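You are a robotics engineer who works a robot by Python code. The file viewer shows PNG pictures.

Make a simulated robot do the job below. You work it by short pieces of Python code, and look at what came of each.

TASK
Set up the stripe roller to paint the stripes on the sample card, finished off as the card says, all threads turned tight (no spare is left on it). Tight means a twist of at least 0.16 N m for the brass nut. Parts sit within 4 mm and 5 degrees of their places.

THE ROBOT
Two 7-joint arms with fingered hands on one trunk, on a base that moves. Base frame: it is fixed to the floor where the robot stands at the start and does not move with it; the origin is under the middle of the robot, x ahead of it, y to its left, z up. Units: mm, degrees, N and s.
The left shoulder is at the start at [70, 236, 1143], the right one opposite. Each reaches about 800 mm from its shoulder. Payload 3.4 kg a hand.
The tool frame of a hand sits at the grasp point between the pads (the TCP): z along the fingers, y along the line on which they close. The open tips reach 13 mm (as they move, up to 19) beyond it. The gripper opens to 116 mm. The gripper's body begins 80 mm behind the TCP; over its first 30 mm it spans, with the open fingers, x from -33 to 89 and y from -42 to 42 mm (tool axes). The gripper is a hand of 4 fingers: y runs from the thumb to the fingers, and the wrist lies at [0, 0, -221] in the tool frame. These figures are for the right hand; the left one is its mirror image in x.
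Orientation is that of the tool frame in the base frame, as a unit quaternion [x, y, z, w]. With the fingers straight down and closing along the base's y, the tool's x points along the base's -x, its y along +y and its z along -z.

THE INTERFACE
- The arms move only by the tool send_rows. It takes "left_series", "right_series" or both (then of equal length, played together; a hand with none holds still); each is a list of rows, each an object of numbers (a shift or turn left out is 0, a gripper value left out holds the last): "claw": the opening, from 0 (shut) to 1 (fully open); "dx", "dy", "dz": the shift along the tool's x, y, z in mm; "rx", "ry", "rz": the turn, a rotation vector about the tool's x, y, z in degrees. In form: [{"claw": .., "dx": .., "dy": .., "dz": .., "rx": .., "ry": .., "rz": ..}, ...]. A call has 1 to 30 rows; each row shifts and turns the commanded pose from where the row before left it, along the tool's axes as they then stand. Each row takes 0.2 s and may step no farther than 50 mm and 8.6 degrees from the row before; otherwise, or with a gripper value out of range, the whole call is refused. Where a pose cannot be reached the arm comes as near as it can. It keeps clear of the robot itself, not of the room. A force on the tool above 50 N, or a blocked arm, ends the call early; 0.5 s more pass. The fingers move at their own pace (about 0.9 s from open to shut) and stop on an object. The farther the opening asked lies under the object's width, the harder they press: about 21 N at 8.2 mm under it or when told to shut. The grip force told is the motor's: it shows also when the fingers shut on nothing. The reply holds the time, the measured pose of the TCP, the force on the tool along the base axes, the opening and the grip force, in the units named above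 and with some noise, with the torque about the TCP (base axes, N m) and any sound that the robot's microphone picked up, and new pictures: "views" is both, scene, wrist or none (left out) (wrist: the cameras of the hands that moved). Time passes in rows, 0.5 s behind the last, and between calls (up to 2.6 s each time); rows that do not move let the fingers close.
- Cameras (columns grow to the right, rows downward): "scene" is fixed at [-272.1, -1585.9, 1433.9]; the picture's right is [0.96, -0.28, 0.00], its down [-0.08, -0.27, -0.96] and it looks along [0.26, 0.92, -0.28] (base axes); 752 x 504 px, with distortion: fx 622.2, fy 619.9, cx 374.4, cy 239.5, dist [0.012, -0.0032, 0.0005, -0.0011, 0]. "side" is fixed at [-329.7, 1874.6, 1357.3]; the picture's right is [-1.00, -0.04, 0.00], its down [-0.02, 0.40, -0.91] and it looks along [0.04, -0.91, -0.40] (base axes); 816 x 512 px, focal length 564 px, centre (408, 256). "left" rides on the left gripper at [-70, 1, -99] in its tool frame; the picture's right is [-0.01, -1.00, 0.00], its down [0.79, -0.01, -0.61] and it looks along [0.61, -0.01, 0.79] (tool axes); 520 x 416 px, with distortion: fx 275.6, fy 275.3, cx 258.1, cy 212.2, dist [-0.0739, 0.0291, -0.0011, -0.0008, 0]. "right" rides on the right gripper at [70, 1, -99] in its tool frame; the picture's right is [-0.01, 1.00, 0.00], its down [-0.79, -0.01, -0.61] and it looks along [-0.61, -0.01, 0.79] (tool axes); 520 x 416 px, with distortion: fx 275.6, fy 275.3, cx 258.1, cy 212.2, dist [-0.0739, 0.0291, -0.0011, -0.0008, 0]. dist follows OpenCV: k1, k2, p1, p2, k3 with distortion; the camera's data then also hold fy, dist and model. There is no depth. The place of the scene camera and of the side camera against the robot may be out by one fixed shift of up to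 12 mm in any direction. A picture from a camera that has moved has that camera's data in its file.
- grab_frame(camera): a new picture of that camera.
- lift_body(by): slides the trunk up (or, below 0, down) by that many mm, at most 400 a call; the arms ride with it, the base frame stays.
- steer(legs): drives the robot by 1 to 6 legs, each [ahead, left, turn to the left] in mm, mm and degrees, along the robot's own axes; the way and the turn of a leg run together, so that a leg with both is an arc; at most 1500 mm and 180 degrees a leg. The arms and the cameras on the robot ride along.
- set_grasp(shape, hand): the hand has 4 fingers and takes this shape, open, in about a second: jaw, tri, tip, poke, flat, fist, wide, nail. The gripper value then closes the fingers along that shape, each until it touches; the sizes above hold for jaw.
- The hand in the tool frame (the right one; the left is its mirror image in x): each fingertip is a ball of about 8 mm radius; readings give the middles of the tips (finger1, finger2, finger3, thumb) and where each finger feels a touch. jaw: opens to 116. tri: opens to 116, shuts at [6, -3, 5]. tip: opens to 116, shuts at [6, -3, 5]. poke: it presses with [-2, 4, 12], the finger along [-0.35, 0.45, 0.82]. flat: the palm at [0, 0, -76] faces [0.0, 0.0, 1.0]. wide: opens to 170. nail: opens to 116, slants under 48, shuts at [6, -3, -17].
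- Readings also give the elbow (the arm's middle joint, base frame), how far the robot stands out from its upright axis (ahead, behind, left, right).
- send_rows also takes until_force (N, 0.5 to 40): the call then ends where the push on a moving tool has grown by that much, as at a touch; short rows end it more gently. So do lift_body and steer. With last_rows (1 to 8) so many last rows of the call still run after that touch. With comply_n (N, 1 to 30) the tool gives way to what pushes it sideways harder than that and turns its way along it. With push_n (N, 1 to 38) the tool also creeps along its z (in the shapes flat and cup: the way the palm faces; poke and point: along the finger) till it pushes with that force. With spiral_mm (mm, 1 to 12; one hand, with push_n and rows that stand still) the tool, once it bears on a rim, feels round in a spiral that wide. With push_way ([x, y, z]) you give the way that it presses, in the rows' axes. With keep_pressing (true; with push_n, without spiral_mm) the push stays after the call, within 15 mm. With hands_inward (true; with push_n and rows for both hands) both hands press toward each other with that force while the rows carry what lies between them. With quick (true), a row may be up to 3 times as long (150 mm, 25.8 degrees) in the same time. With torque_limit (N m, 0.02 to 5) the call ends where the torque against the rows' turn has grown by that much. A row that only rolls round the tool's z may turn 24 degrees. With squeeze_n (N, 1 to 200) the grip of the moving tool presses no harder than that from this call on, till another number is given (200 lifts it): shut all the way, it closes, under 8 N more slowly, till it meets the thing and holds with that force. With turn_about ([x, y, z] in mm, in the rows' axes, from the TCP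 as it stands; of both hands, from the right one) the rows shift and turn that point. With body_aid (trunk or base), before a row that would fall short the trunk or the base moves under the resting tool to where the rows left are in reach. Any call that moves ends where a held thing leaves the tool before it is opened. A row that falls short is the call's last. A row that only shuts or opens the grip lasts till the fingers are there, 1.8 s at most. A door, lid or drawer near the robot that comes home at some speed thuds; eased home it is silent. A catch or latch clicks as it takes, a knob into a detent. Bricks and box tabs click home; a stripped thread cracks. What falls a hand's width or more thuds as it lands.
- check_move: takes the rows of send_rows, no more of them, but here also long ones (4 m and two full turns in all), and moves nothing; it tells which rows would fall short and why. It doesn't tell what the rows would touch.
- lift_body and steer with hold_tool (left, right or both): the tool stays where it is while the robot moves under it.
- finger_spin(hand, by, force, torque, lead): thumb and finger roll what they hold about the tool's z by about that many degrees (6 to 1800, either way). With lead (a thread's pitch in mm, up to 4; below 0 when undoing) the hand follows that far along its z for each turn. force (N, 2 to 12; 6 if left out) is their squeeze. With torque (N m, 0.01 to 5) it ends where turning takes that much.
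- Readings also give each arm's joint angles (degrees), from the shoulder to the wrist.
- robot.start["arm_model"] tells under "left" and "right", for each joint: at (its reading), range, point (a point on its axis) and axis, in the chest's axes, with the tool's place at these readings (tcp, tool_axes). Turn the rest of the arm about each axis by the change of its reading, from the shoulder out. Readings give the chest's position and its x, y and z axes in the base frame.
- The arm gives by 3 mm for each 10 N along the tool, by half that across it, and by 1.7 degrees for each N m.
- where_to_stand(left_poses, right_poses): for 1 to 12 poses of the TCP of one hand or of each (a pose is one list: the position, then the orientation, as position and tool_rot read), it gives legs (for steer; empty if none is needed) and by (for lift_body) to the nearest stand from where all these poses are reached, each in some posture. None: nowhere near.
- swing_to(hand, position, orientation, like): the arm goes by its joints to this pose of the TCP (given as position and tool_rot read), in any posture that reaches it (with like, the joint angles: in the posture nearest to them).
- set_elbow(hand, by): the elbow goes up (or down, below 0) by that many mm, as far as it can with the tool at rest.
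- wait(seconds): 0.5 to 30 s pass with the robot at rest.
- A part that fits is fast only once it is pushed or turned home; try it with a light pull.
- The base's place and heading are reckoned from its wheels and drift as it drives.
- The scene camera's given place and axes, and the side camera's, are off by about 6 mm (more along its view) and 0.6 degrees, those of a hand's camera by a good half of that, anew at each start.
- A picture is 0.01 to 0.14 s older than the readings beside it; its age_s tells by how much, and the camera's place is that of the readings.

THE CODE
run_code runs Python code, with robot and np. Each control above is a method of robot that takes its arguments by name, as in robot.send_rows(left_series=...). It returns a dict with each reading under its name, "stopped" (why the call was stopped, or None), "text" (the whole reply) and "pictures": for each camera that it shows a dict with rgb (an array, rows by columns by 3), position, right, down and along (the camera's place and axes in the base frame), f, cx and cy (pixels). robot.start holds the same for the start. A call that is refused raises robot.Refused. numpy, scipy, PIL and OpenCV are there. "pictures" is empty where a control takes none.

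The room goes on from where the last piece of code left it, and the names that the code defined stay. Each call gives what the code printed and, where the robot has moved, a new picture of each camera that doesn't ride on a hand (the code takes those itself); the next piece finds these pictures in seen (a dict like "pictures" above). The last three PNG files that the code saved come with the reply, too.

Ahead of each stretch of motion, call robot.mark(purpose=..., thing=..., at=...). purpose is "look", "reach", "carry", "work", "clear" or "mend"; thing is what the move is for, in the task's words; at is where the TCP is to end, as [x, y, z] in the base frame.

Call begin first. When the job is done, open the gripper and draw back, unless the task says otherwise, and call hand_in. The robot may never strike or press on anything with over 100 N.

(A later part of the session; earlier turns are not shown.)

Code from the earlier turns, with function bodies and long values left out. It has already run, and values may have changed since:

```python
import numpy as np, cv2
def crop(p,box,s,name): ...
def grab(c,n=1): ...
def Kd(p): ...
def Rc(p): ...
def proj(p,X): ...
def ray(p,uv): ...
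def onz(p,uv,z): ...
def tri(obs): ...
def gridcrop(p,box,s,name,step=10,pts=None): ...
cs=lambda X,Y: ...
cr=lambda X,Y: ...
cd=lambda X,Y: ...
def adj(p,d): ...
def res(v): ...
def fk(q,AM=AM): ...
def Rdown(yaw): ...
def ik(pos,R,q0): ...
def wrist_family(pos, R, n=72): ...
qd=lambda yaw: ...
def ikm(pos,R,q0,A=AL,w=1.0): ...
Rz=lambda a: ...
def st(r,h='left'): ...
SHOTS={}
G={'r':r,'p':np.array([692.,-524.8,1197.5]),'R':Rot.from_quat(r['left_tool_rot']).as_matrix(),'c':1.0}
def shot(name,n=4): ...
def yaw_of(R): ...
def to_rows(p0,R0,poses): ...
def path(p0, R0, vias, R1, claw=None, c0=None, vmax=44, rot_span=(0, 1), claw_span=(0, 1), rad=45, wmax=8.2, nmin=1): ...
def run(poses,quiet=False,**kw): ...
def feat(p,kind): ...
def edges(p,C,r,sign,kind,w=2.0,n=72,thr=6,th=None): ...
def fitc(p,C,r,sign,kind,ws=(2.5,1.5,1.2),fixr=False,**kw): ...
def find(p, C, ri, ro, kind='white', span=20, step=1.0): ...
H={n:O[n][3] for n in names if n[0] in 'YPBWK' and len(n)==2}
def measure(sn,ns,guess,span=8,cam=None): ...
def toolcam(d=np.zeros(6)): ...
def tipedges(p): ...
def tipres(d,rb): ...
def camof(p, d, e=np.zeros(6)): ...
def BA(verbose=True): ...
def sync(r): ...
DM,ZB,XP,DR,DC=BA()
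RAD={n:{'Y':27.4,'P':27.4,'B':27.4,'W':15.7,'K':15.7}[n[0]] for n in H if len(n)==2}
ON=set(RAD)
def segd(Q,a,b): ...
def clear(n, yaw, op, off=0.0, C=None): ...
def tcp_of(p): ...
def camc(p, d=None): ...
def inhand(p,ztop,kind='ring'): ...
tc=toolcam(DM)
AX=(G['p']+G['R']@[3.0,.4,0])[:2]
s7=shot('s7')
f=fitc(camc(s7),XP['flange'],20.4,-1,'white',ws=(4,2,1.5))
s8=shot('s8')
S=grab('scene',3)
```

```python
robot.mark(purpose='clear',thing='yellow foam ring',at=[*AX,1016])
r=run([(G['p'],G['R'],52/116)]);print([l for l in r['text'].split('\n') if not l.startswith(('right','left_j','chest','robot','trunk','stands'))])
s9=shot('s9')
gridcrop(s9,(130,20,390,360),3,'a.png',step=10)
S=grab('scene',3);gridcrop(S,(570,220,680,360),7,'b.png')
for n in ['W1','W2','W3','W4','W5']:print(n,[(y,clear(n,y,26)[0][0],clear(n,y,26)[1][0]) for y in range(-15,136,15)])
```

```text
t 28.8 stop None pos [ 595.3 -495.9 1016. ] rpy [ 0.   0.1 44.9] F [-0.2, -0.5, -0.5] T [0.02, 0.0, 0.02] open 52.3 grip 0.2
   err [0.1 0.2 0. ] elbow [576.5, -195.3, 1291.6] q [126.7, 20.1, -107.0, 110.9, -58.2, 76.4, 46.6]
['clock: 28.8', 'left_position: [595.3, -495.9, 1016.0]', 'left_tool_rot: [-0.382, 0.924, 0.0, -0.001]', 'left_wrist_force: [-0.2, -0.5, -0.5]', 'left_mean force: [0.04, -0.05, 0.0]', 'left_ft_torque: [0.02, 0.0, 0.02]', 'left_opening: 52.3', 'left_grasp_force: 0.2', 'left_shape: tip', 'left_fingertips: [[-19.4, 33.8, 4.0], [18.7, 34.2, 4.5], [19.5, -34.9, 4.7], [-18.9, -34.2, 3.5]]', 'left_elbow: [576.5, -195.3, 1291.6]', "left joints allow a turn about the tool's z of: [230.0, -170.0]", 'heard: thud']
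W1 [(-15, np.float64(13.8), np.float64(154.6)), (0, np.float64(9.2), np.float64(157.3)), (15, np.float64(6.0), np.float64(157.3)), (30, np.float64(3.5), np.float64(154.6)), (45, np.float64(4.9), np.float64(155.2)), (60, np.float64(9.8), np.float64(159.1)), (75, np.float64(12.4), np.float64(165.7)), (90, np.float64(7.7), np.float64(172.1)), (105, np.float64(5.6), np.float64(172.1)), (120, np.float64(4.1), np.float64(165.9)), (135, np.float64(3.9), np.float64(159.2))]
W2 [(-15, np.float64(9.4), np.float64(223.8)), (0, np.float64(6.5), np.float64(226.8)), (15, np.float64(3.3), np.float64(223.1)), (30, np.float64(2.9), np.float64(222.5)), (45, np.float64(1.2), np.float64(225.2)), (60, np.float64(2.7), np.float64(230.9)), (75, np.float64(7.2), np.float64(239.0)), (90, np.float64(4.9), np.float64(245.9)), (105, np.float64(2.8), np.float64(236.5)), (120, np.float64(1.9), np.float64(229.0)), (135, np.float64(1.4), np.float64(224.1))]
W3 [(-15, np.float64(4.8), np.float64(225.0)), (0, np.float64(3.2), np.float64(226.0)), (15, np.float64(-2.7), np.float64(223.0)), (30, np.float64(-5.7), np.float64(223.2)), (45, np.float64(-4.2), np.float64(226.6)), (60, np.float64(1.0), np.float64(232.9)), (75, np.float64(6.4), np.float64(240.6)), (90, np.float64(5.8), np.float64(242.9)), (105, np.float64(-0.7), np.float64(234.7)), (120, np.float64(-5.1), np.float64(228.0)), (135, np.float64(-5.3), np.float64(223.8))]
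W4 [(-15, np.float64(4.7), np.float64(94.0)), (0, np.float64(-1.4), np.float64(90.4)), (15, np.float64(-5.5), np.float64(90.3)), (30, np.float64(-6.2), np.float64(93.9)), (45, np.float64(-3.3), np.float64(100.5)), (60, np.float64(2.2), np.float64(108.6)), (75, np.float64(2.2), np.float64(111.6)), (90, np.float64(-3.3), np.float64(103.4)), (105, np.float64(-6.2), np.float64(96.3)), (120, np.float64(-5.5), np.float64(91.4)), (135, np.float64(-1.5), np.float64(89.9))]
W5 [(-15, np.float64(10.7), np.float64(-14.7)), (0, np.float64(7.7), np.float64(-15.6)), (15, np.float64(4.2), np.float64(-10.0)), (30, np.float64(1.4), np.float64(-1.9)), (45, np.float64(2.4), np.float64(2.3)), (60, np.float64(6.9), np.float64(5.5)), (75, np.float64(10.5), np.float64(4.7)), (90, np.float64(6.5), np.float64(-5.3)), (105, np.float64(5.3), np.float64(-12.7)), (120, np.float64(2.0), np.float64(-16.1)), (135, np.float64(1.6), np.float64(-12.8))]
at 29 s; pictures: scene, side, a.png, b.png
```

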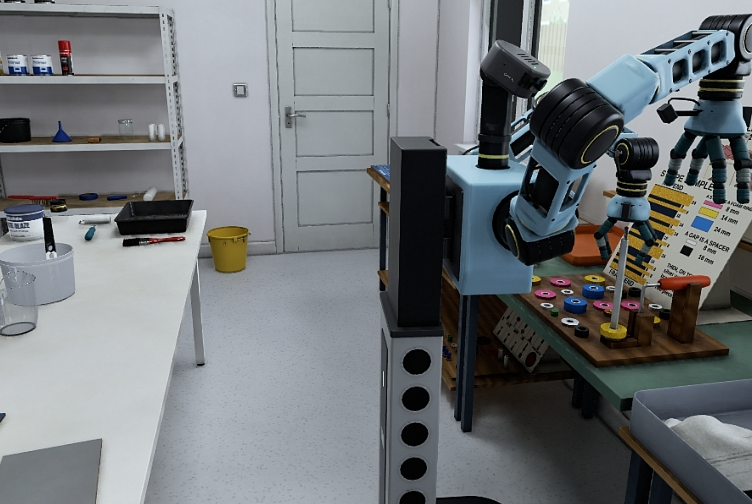

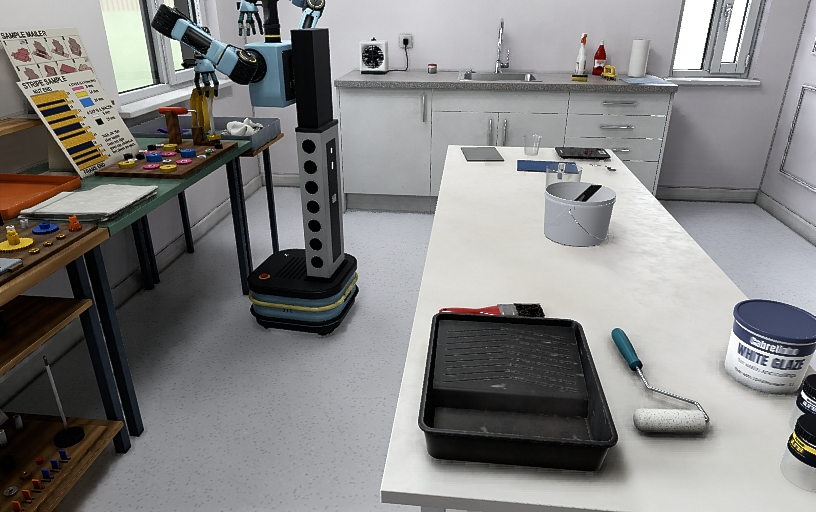

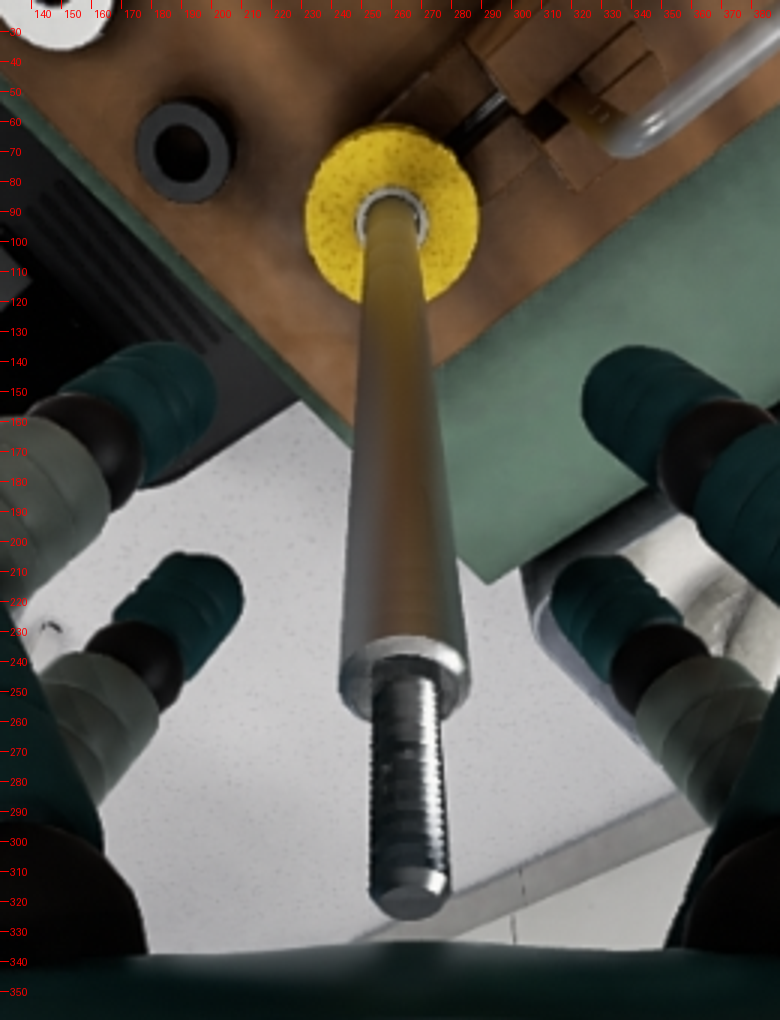

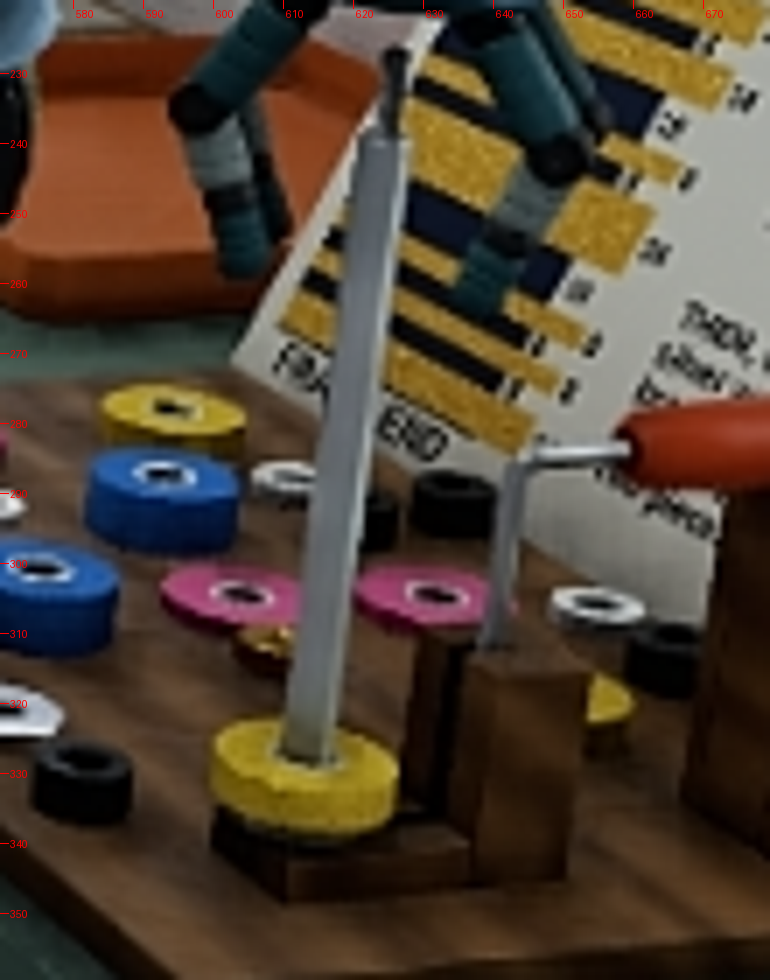

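```python
ON.discard('Y3');AX=AX+(G['R']@[0,-.4,0])[:2];YA=75
HT=dict(H)
def clear(n,yaw,op,off=0.,C=None,zt=13.):
    R=Rdown(yaw);C=XP[n] if C is None else C;tp=np.array([C[0],C[1],ZB+zt])-R@[off,0,0];y=op/2+8;kn=48+op*.12
    best=(99,'')
    for m in ON:
        if m==n:continue
        for t in np.linspace(0,.5,6):
            Q=tp+np.array([[a,b*(y+t*(kn-y)),5-47*t] for a in(-19,19) for b in(-1,1)])@R.T
            dr=np.linalg.norm(Q[:,:2]-XP[m][:2],axis=1)-RAD[m];dz=max(0,Q[0,2]-ZB-HT[m])
            best=min(best,((np.hypot(np.maximum(dr,0),dz)+np.minimum(dr,0)*(dz==0)).min()-9,m))
    B=[(a,b*(y+t*(kn-y)),5-47*t,9+2*t) for a in(-19,19) for b in(-1,1) for t in(0,.5,1)]+[(a,b*(kn+25)/2,-59,12) for a in(-19,19) for b in(-1,1)]+[(a,b,z,8) for a in(-26,0,26) for b in(-35,0,35) for z in(-84,-100)]+[(a,b,z,8) for a in(-24,0,24) for b in(-26,0,26) for z in (-115,)]+[(38,0,z,7) for z in(-88,-105)]+[(0,0,z,31) for z in(-135,-150,-180)]+[(0,0,-221,52),(-74,0,-102,20)]
    B=np.array(B,float);Q=tp+B[:,:3]@R.T;ax=XP['shoulder']
    d={'axle':segd(Q,[ax[0],ax[1],830],[ax[0],ax[1],1078])-8,'stack':segd(Q,[ax[0],ax[1],850],[ax[0],ax[1],1030])-30,'handle':segd(Q,[700,-502,941],[815,-510.5,941])-16,'wire':segd(Q,[661,-499,830],[661,-499,941])-4,'post1':segd(Q,[661,-499,800],[661,-499,860])-28,'post2':segd(Q,[778,-507.5,800],[778,-507.5,925])-29,'foot':segd(Q,[598,-494,806],[650,-498,806])-27}
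    cb=min(((v-B[:,3]).min(),k) for k,v in d.items())
    return (round(float(best[0]),1),best[1]),(round(float(cb[0]),1),cb[1])
NAME={'Y':'yellow foam ring','P':'pink foam ring','B':'blue foam ring','W':'white spacer','K':'black spacer','w':'silver washer','n':'brass nut','c':'green cap'}
def extra(r):
    l=[l for l in r['text'].split('\n') if l.startswith(('heard','left_touch','left_fingertips'))]
    print('   ',l)
def approach(n,yaw,op,zh=836,off=0.,zt=None):
    T=XP[n][:2]-(Rdown(yaw)@[off,0,0])[:2];p0=G['p'].copy();out=-G['R'][:,0]
    robot.mark(purpose='reach',thing=NAME[n[0]],at=[*map(float,T),813])
    v1=p0+out*95+[0,0,12]
    top=np.array([*T,zt or max(905,zh+60)])
    poses=path(p0,G['R'],[v1,top,[*T,zh]],Rdown(yaw),claw=op/116,c0=G['c'],rot_span=(.22,.85),claw_span=(.22,.7),rad=50)
    return poses
def locate(sn,n,span=6):
    p=shot(sn);c=camc(p);C=np.array([*XP[n][:2],799.7+HT[n]])
    if n[0] in 'YPB':
        C=find(c,C,8,10.5,span=span);a=fitc(c,C,8.4,1,'white',ws=(2,1.5,1.2));b=fitc(c,C,11.2,-1,'white',ws=(2,1.5,1.2))
    elif n[0]=='W':
        C=find(c,C,8.5,15,span=span);a=fitc(c,C,8.4,1,'white');b=fitc(c,C,15.6,-1,'white')
    elif n[0]=='K':
        C=find(c,C,8.5,15,'K',span=span);a=fitc(c,C,8.4,1,'K',thr=3);b=a
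    elif n=='washer':
        C=find(c,C,8.5,20,span=span);a=fitc(c,C,8.5,1,'white');b=fitc(c,C,20.4,-1,'white')
    elif n=='nut':
        C=find(c,C,5,13,'Y',span=span);a=fitc(c,C,4.9,1,'Y');b=a
    C=(a['C']+b['C'])/2
    print(n,'seen',a['C'].round(1),round(a['r'],2),a['n'],b['C'].round(1),round(b['r'],2),b['n'],'shift',(C-XP[n])[:2].round(1))
    gridcrop(c,(60,20,460,340),2,'a.png',step=20,pts=np.vstack([a['e'][::3],proj(c,[XP[m] for m in ON])]))
    return C,min(a['n'],b['n'])
for n in ['W1','W2']:print(n,[(y,clear(n,y,26)[0][0]) for y in range(0,121,15)])
poses=approach('W1',75,26);print(np.array([list(p[0])+[yaw_of(p[1]),p[2]*116] for p in poses]).round(0))
print(robot.check_move(left_series=to_rows(G['p'],G['R'],poses))['text'])
```

```text
W1 [(0, 5.2), (15, -0.2), (30, -3.1), (45, -2.5), (60, 2.5), (75, 1.0), (90, -3.2), (105, -2.4), (120, 2.0)]
W2 [(0, 5.8), (15, -1.6), (30, -5.3), (45, -4.7), (60, 0.7), (75, -1.6), (90, -5.4), (105, -4.6), (120, 0.4)]
[[ 606. -485. 1018.   45.   52.]
 [ 631. -460. 1022.   45.   52.]
 [ 649. -425. 1018.   46.   50.]
 [ 641. -391. 1000.   52.   44.]
 [ 624. -362.  978.   57.   39.]
 [ 607. -334.  956.   62.   33.]
 [ 590. -305.  934.   67.   27.]
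 [ 575. -279.  908.   72.   26.]
 [ 568. -266.  871.   75.   26.]
 [ 567. -265.  846.   75.   26.]
 [ 567. -265.  836.   75.   26.]]
left hand would fall short: row 8, 9 (row 8: joint 4 at its end (1 is at the shoulder); short by 7.0 mm and 1.0 degrees; another posture of the arm reaches the last pose; with body_aid the robot looks for a place from which the rows are in reach)
left fingertips at the last pose, as now bent (base frame): [[539.0, -238.0, 832.0], [530.0, -275.0, 832.0], [596.0, -293.0, 831.0], [605.0, -256.0, 832.0]]
at 29 s; pictures: scene, side
```

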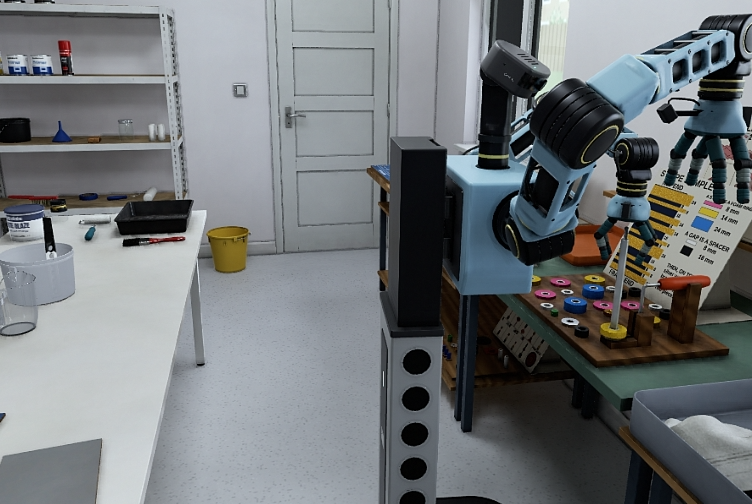

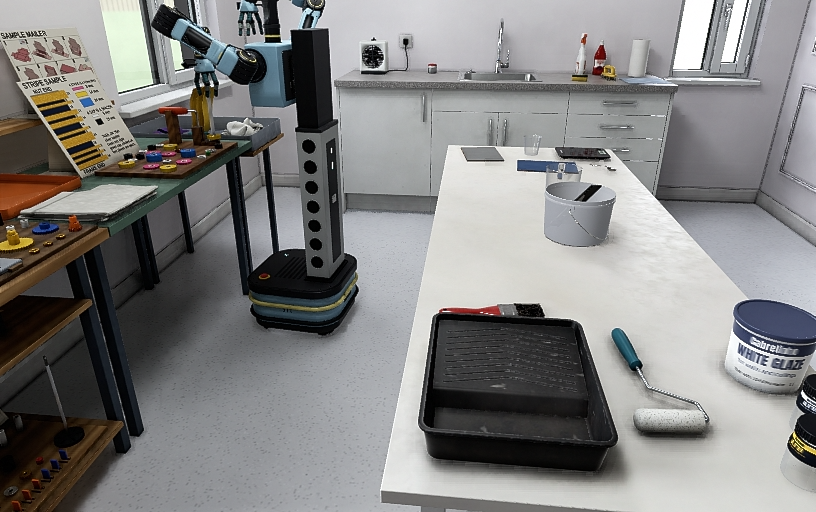

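```python
from functools import lru_cache
OP={'Y':57,'P':56,'B':57,'W':25,'K':26,'w':40,'n':24}
YAWS=np.arange(-15,151,5);TAB={};BOD={}
keep=set(ON)
for n in sorted(keep-{'cap'}):
    for m in keep-{n}:
        if np.linalg.norm(XP[n][:2]-XP[m][:2])<125:
            ON={m};v=[clear(n,y,OP[n[0]],zt=17 if n[0]=='B' else 14.5 if n[0] in 'KY' else 13) for y in YAWS];TAB[n,m]=np.array([a[0][0] for a in v]);BOD[n]=np.array([a[1][0] for a in v])
ON=keep
SEQ='WPWPKBWPKYWYKPWBwn'
def cost(n,on):
    c=np.min([TAB[n,m] for m in on if (n,m) in TAB]+[np.full(len(YAWS),30.)],axis=0);b=BOD[n]
    k=np.maximum(0,8-c)**2+np.maximum(0,18-b)**2*.4+np.abs(YAWS-75)/12+np.maximum(0,YAWS-120)*.2;i=int(np.argmin(k));return k[i]+np.linalg.norm(XP[n][:2]-AX)/100,int(YAWS[i]),float(c[i]),float(b[i])
def plan(seq,on):
    @lru_cache(None)
    def f(i,on):
        if i==len(seq):return 0,()
        best=None
        for n in on:
            if n[0]==seq[i]:
                k=cost(n,on);c,rest=f(i+1,on-{n})
                if best is None or k[0]+c<best[0]:best=(k[0]+c,((n,)+k[1:],)+rest)
        return best
    return f(0,frozenset(on))
PL=plan(SEQ,ON);print(PL[0]);[print(x) for x in PL[1]]
```

```text
199.96289797919368
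('W1', -5, 8.0, 136.3)
('P4', -5, 8.8, 91.9)
('W4', 75, 16.1, 100.7)
('P1', 85, 8.2, 222.1)
('K3', 10, 6.0, 175.2)
('B2', 70, 9.2, 209.0)
('W2', 75, 25.4, 228.2)
('P2', 75, 7.6, 307.0)
('K4', 95, 7.6, 46.3)
('Y4', 70, 8.2, 18.3)
('W5', 80, 30.0, 0.5)
('Y2', 75, 18.6, 299.6)
('K2', 75, 7.9, 186.9)
('P3', 85, 7.3, 136.7)
('W3', 75, 30.0, 233.9)
('B1', 75, 13.2, 120.7)
('washer', 75, 13.8, 45.5)
('nut', 75, 30.0, 84.0)
at 29 s; pictures: none, as the robot has not moved
```

```python
def approach(n,yaw,op,zh=834,off=0.,mid=None,zt=885):
    T=XP[n][:2]-(Rdown(yaw)@[off,0,0])[:2];p0=G['p'].copy();out=-G['R'][:,0]
    robot.mark(purpose='reach',thing=NAME[n[0]],at=[*map(float,T),813])
    v=[p0+out*95+[0,0,10]]+(mid or [])+[[*T,zt],[*T,zh]]
    poses=path(p0,G['R'],v,Rdown(yaw),claw=op/116,c0=G['c'],rot_span=(.2,.9),claw_span=(.2,.7),rad=45)
    t=robot.check_move(left_series=to_rows(G['p'],G['R'],poses))['text'].split('\n')[0]
    assert t.startswith('every row'),t
    return poses
poses=approach('W1',-5,25,mid=[[612,-305,885]],zt=860);print(np.array([list(p[0])+[yaw_of(p[1]),p[2]*116] for p in poses]).round(0))
r=run(poses);extra(r)
C,k=locate('w1','W1')
```

```text
[[ 606. -485. 1018.   45.   52.]
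 [ 631. -460. 1021.   45.   52.]
 [ 652. -429. 1016.   41.   49.]
 [ 650. -399.  992.   34.   43.]
 [ 640. -374.  964.   26.   38.]
 [ 630. -349.  935.   18.   32.]
 [ 619. -324.  907.   10.   26.]
 [ 603. -299.  882.    2.   25.]
 [ 578. -275.  864.   -5.   25.]
 [ 568. -266.  843.   -5.   25.]
 [ 567. -265.  834.   -5.   25.]]
t 32.4 stop None pos [ 567.6 -264.7  833.9] rpy [-0.2  0.1 -4.8] F [0.0, 1.0, 0.0] T [0.01, 0.0, -0.01] open 24.5 grip 0.0
   err [ 0.3  0.7 -0.1] elbow [482.9, 14.2, 1147.4] q [104.4, 76.3, -126.4, 144.0, -106.4, 74.0, -16.0]
    ['left_fingertips: [[-18.6, 21.5, 4.9], [18.8, 21.3, 5.1], [19.0, -19.4, 5.0], [-19.1, -21.1, 5.3]]']
W1 seen [ 565.8 -267.8  807.7] 8.45 68 [ 565.5 -267.7  807.7] 15.67 67 shift [-1.7 -2.3]
at 32 s; pictures: scene, side, a.png
```

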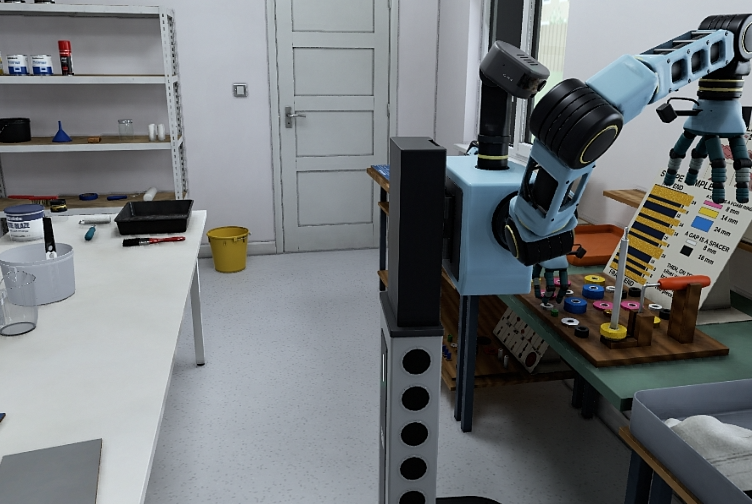

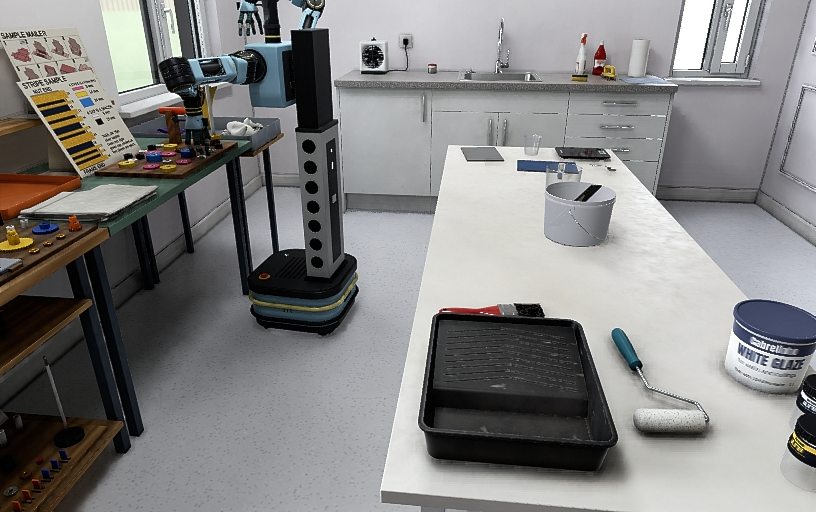

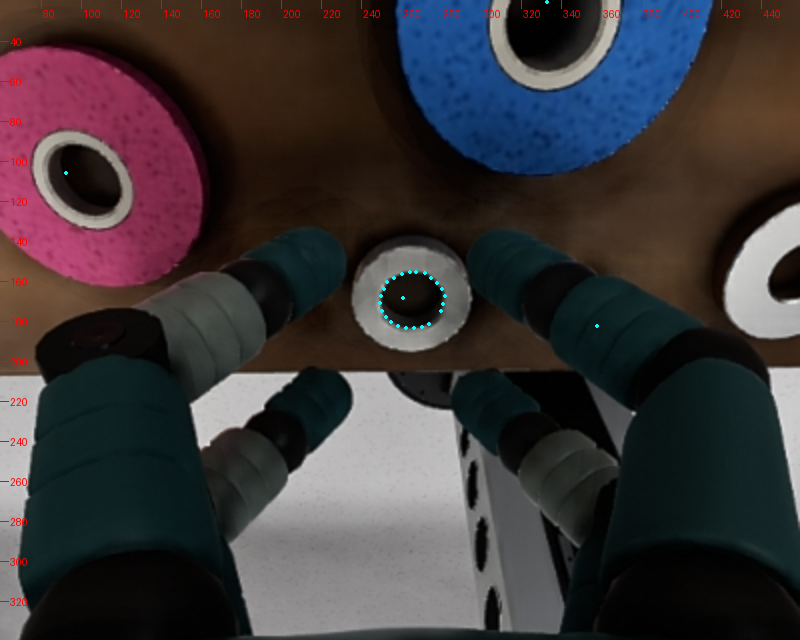

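```python
def down(C,zs,f=2.5,off=0.):
    T=np.array(C[:2])-(G['R']@[off,-.3,0])[:2];p0=G['p'].copy()
    poses=[(np.array([*(p0[:2]+(T-p0[:2])*min(1,(i+1)/2)),z]),G['R'],None) for i,z in enumerate(zs)]
    r=run(poses,until_force=f)
    if r['stopped']: G['p'][2]=r['left_position'][2]-r['left_wrist_force'][2]*.3
    return r
r=down(C,(829,824,820,817,814.5,812.5,811,809.5));extra(r)
if r['stopped'] and r['left_position'][2]<815:
    r=run([(G['p'],G['R'],0.),(G['p'],G['R'],0.)],squeeze_n=5,push_n=2.5);extra(r)
p=shot('w1b');gridcrop(p,(180,110,340,260),6,'a.png')
```

```text
t 34.4 stop stopped in row 8 (left hand): the force on the tool changed by as much as was asked; the commanded pose now lies on the row's line, as far along as the tool got pos [ 566.8 -266.8  814.5] rpy [-0.1  0.1 -4.8] F [0.8, 0.3, 2.1] T [0.04, -0.07, 0.02] open 24.6 grip 0.1
   err [1.1 0.7 5. ] elbow [491.9, 11.1, 1137.8] q [100.1, 74.2, -126.5, 142.7, -110.2, 71.7, -14.1]
    ['left_fingertips: [[-18.6, 21.5, 4.9], [18.8, 21.3, 5.1], [19.0, -19.4, 5.0], [-19.1, -21.1, 5.3]]', 'left_touch: [[-18.8, 23.2, 14.4], -, -, -]']
t 35.8 stop None pos [ 566.5 -266.9  814.5] rpy [-0.2  0.1 -4.9] F [0.0, -0.1, 0.5] T [0.02, -0.03, 0.02] open 4.9 grip 4.9
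   err [0.8 0.6 0.6] elbow [491.9, 11.1, 1137.8] q [100.1, 74.3, -126.4, 142.8, -110.1, 71.7, -14.1]
    ['left_fingertips: [[-19.7, 10.9, 4.0], [18.7, 10.1, 3.8], [18.7, -8.6, 4.1], [-19.0, -7.7, 4.9]]', 'left_touch: [[-14.2, 7.2, 5.7], [14.1, 6.4, 5.9], [14.4, -5.9, 6.4], [-14.9, -5.1, 5.6]]']
at 36 s; pictures: scene, side, a.png
```

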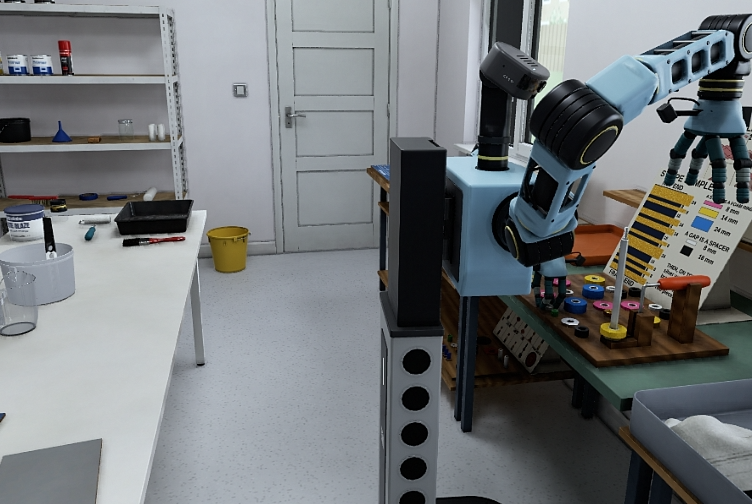

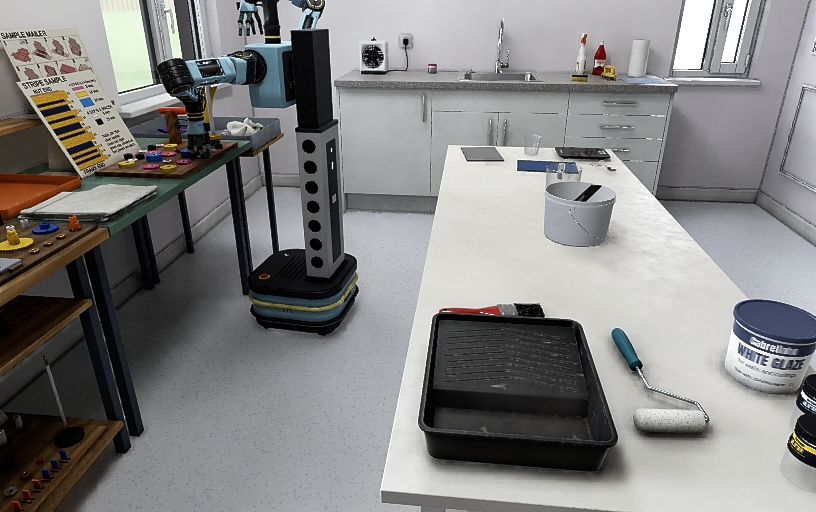

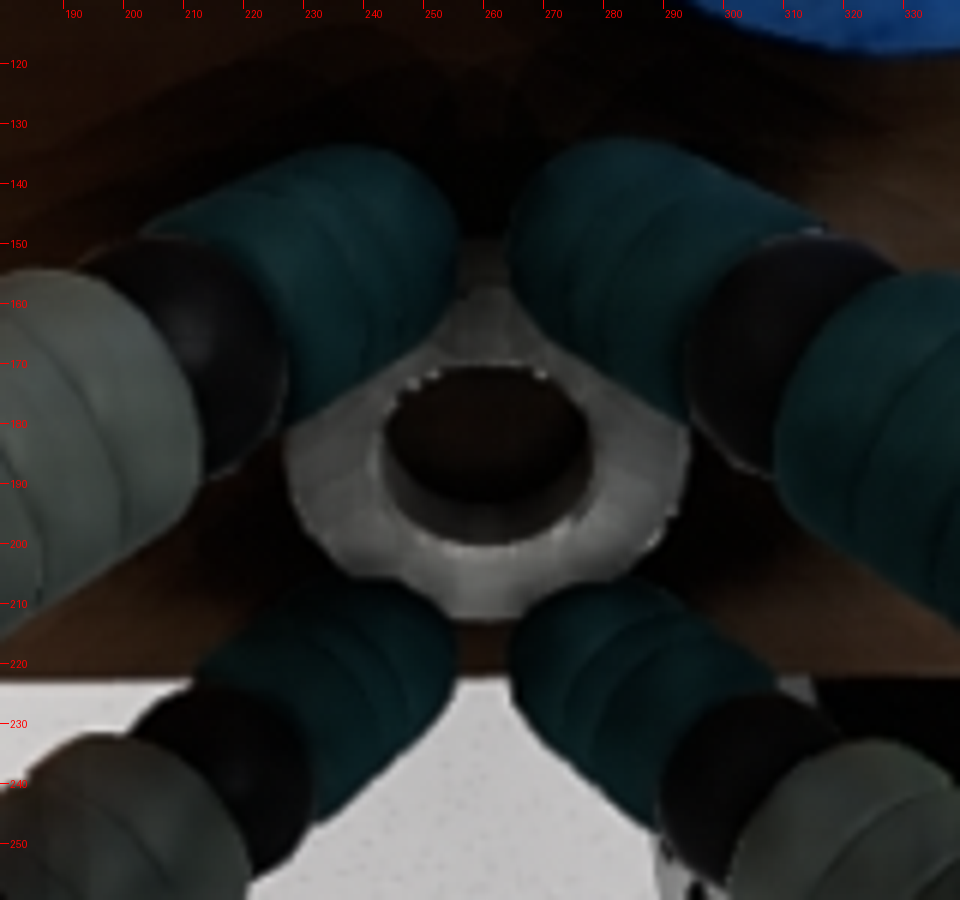

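```python
def inhand(p,ztop,kind='ring',span=4):
    c=camc(p);C=p['cp']+[0,0,-ztop]
    if kind=='ring':
        C=find(c,C,8,10.5,span=span);fs=[fitc(c,C,11.2,-1,'white',ws=(1.5,1.2,1.))]
    elif kind=='W':
        fs=[fitc(c,C,8.4,1,'white',ws=(2,1.5,1.),thr=3),fitc(c,C,8.4,-1,'white',ws=(2,1.5,1.),thr=3)]
    return [(p['cR'].T@(f['C']-p['cp'])).round(2).tolist()+[round(float(f['r']),2),f['n']] for f in fs if f]
print(inhand(p,6,'W'))
robot.mark(purpose='carry',thing='white spacer',at=[*map(float,AX),1016])
p0=G['p'].copy()
r=run([(p0+[0,0,6],G['R'],None),(p0+[0,0,14],G['R'],None),(p0+[2,-1,24],G['R'],None)]);extra(r)
p=shot('w1c');print(inhand(p,6,'W'));gridcrop(p,(180,110,340,260),6,'a.png')
```

```text
[[-1.6, 0.35, 6.0, 8.25, 71], [-1.36, -0.13, 6.0, 9.68, 34]]
t 37.3 stop stopped in row 3 (left hand): the held thing left the tool; the commanded pose is now the measured one pos [ 569.4 -267.9  837. ] rpy [-0.2  0.1 -4.8] F [-0.3, 0.0, -0.5] T [0.01, -0.02, 0.03] open 0.2 grip 4.9
   err [ 1.7  0.6 -0.9] elbow [484.8, 14.2, 1137.7] q [101.9, 76.1, -122.0, 144.3, -105.1, 75.6, -15.7]
    ['left_fingertips: [[-18.5, 8.3, 5.6], [18.6, 6.9, 4.6], [19.0, -7.1, 5.3], [-19.5, -4.9, 4.7]]']
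[[-0.13, -1.58, 6.0, 8.56, 15], [0.58, -1.39, 6.0, 10.19, 25]]
at 37 s; pictures: scene, side, a.png
```

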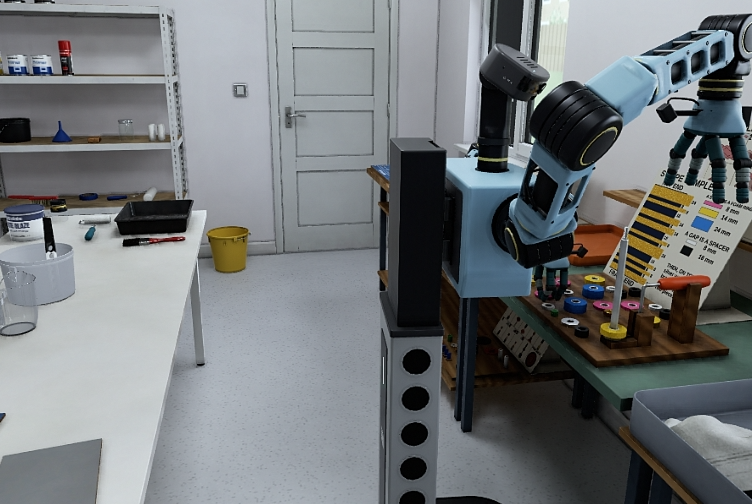

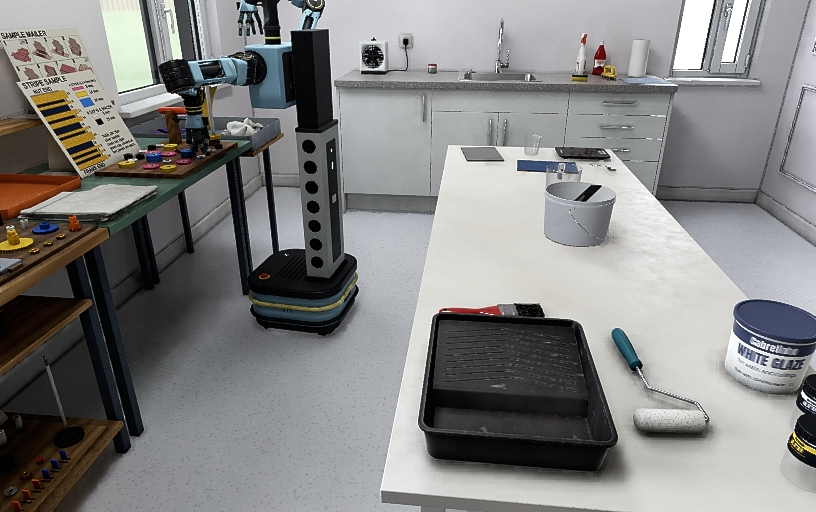

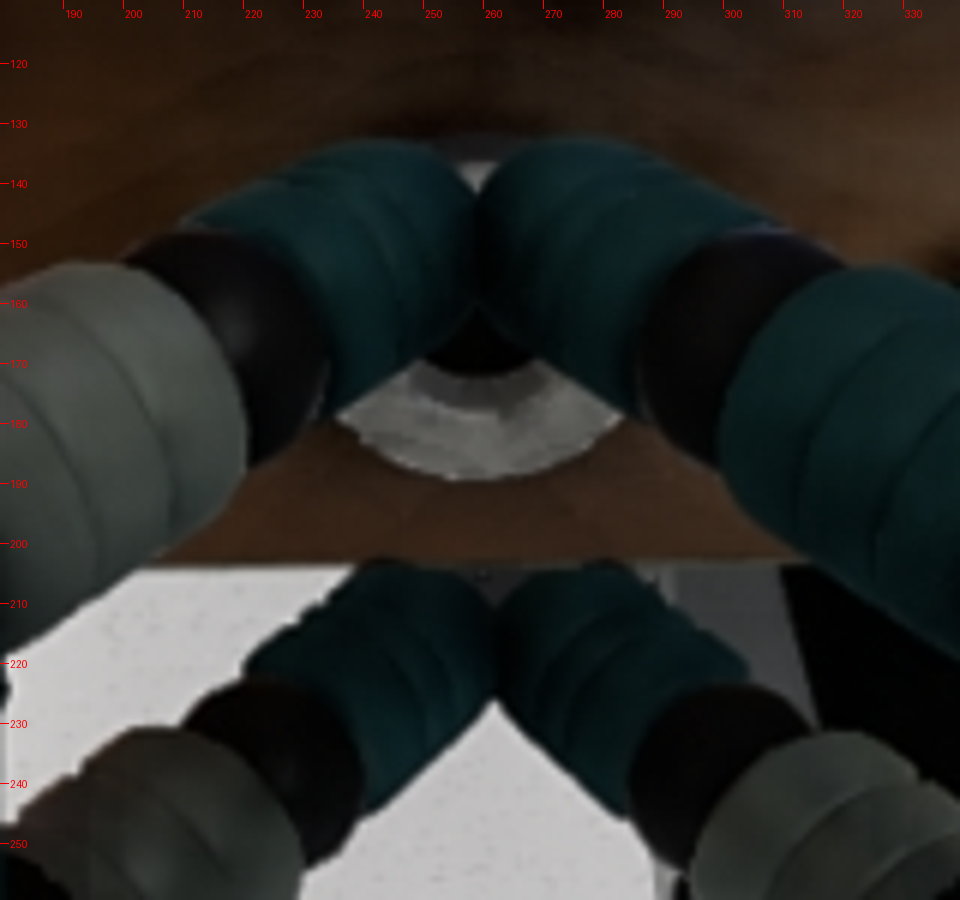

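```python
G['p']=np.array([568.8,-268.2,837.3])
robot.mark(purpose='mend',thing='white spacer',at=[567,-268,795])
r=robot.set_grasp(shape='nail',hand='left');G['r']=r;G['c']=1;st(r)
r=run([(G['p'],G['R'],28/116)]);extra(r)
p=shot('w1d');gridcrop(p,(60,60,460,360),3,'b.png')
S=grab('scene',3);gridcrop(S,(510,240,600,330),10,'c.png')
C,k=locate('w1d','W1')
```

```text
t 38.2 stop None pos [ 569.4 -267.9  836.9] rpy [-0.2  0.1 -4.9] F [-0.3, -0.2, 0.0] T [-0.03, -0.01, -0.01] open 115.0 grip 0.0
t 40.2 stop None pos [ 569.4 -267.9  836.9] rpy [-0.2  0.1 -4.8] F [0.0, 0.4, 0.2] T [0.02, -0.02, -0.04] open 27.8 grip 0.0
   err [ 0.6  0.3 -0.4] elbow [484.8, 14.2, 1137.7] q [101.9, 76.1, -122.0, 144.3, -105.1, 75.6, -15.7]
    ['left_fingertips: [[-19.4, 22.9, -18.6], [19.9, 22.1, -17.5], [18.3, -22.5, -18.2], [-18.6, -21.7, -17.0]]']
W1 seen [ 569.1 -267.6  807.7] 8.44 69 [ 568.9 -267.6  807.7] 15.77 72 shift [ 1.7 -2.2]
at 40 s; pictures: scene, side, b.png, c.png, a.png
```

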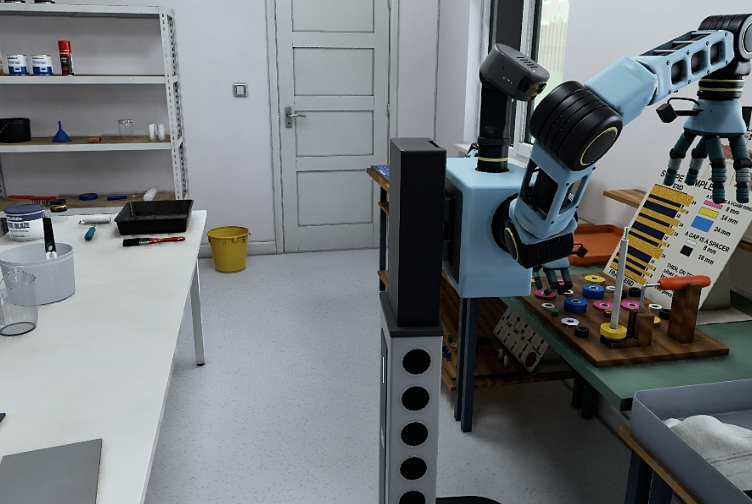

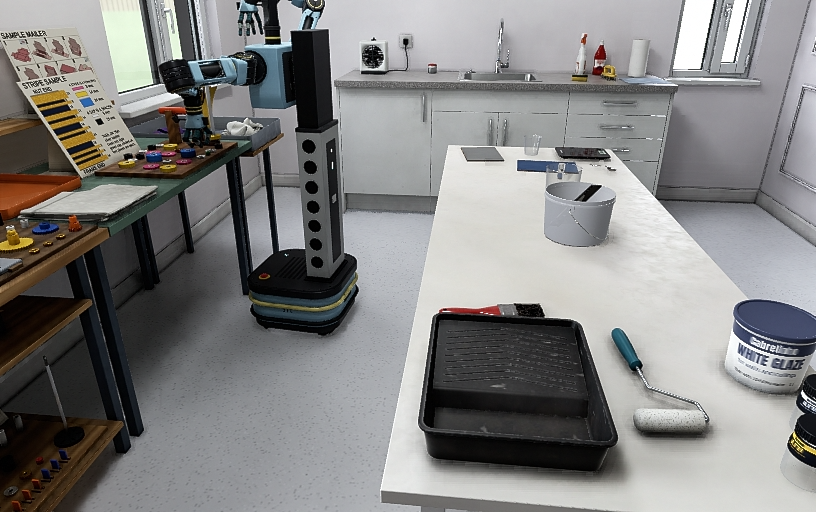

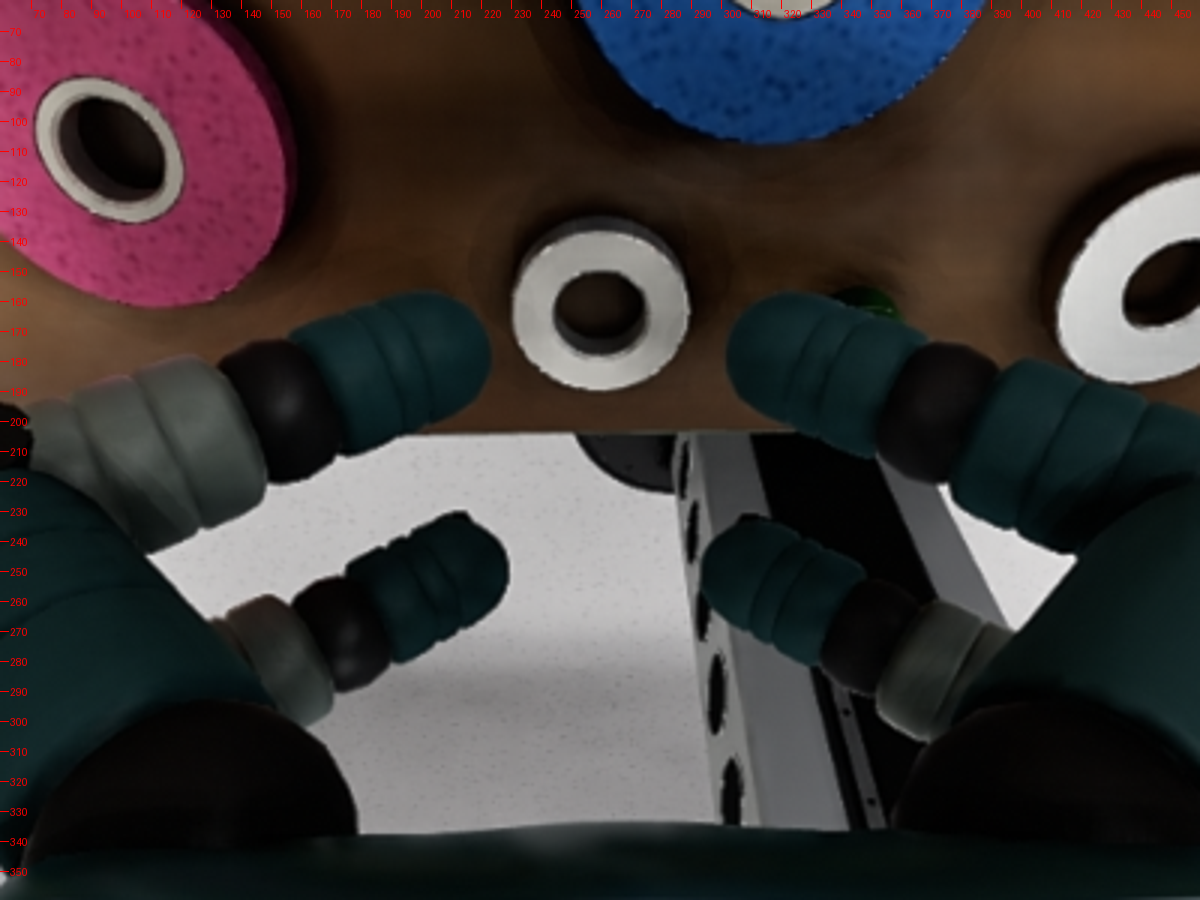

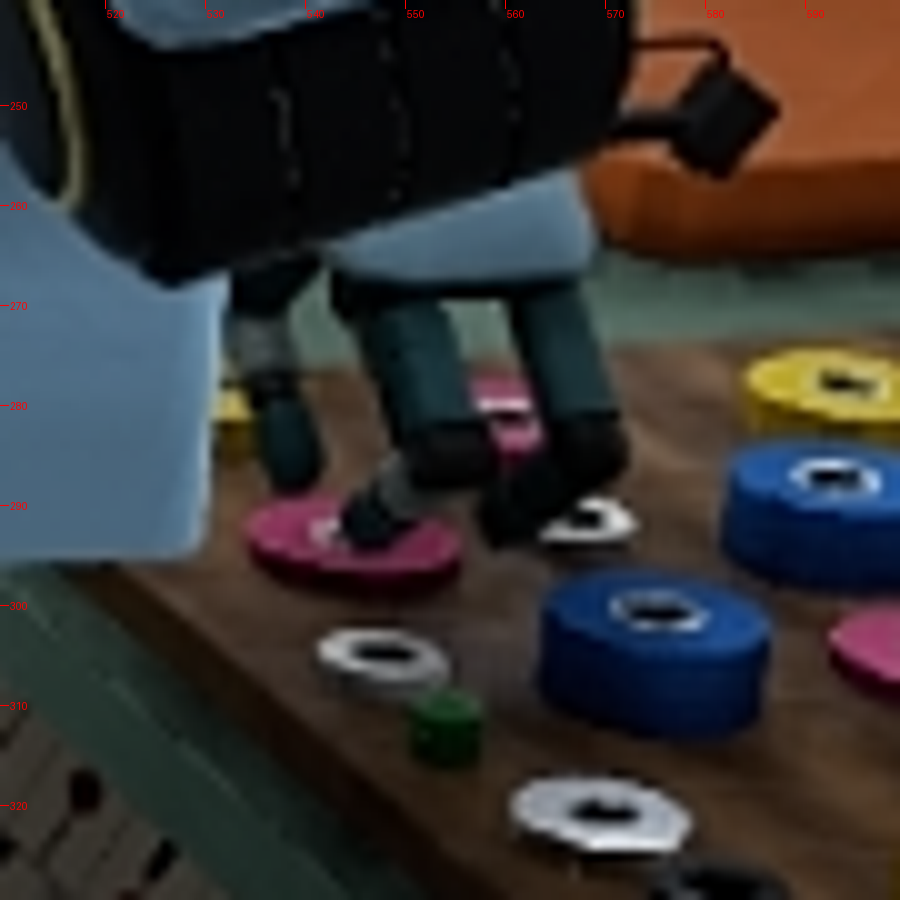

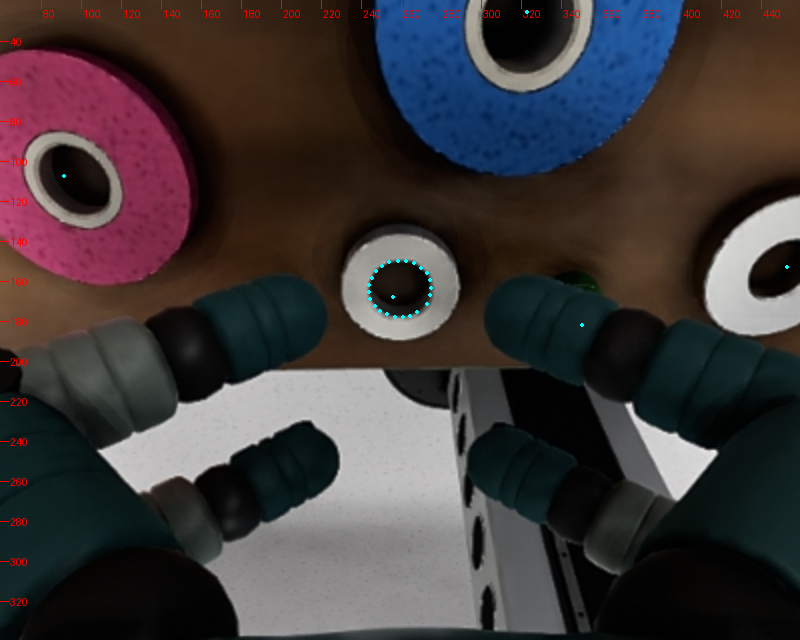

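```python
tc=toolcam(DM)
def onx(uv,x):
    v=ray(tc,uv);t=(x-tc['position'][0])/v[:,0];return (tc['position']+v*t[:,None]).round(1)
print('near',onx([(201,178),(155,196),(321,178),(367,196),(55,215)],-19))
print('far',onx([(211,250),(174,274),(308,250),(346,274),(212,231)],19))
p=grab('left',10);I=np.clip((p['rgb']/255.)**.55*255,0,255).astype(np.uint8);q=dict(p);q['rgb']=I
gridcrop(q,(150,140,380,300),6,'a.png')
q['rgb']=np.clip((SHOTS['w1c']['rgb']/255.)**.55*255,0,255).astype(np.uint8);gridcrop(q,(190,180,330,270),9,'b.png')
S=grab('side',6);gridcrop(S,(165,95,235,165),14,'c.png')
```

```text
near [[-19.   22.3 -16.2]
 [-19.   35.6 -27.7]
 [-19.  -21.1 -15.7]
 [-19.  -34.5 -27.1]
 [-19.   63.7 -38. ]]
far [[ 19.   22.6 -15. ]
 [ 19.   36.  -28.9]
 [ 19.  -21.  -14.8]
 [ 19.  -34.9 -28.7]
 [ 19.   23.7  -2.2]]
at 40 s; pictures: a.png, b.png, c.png
```

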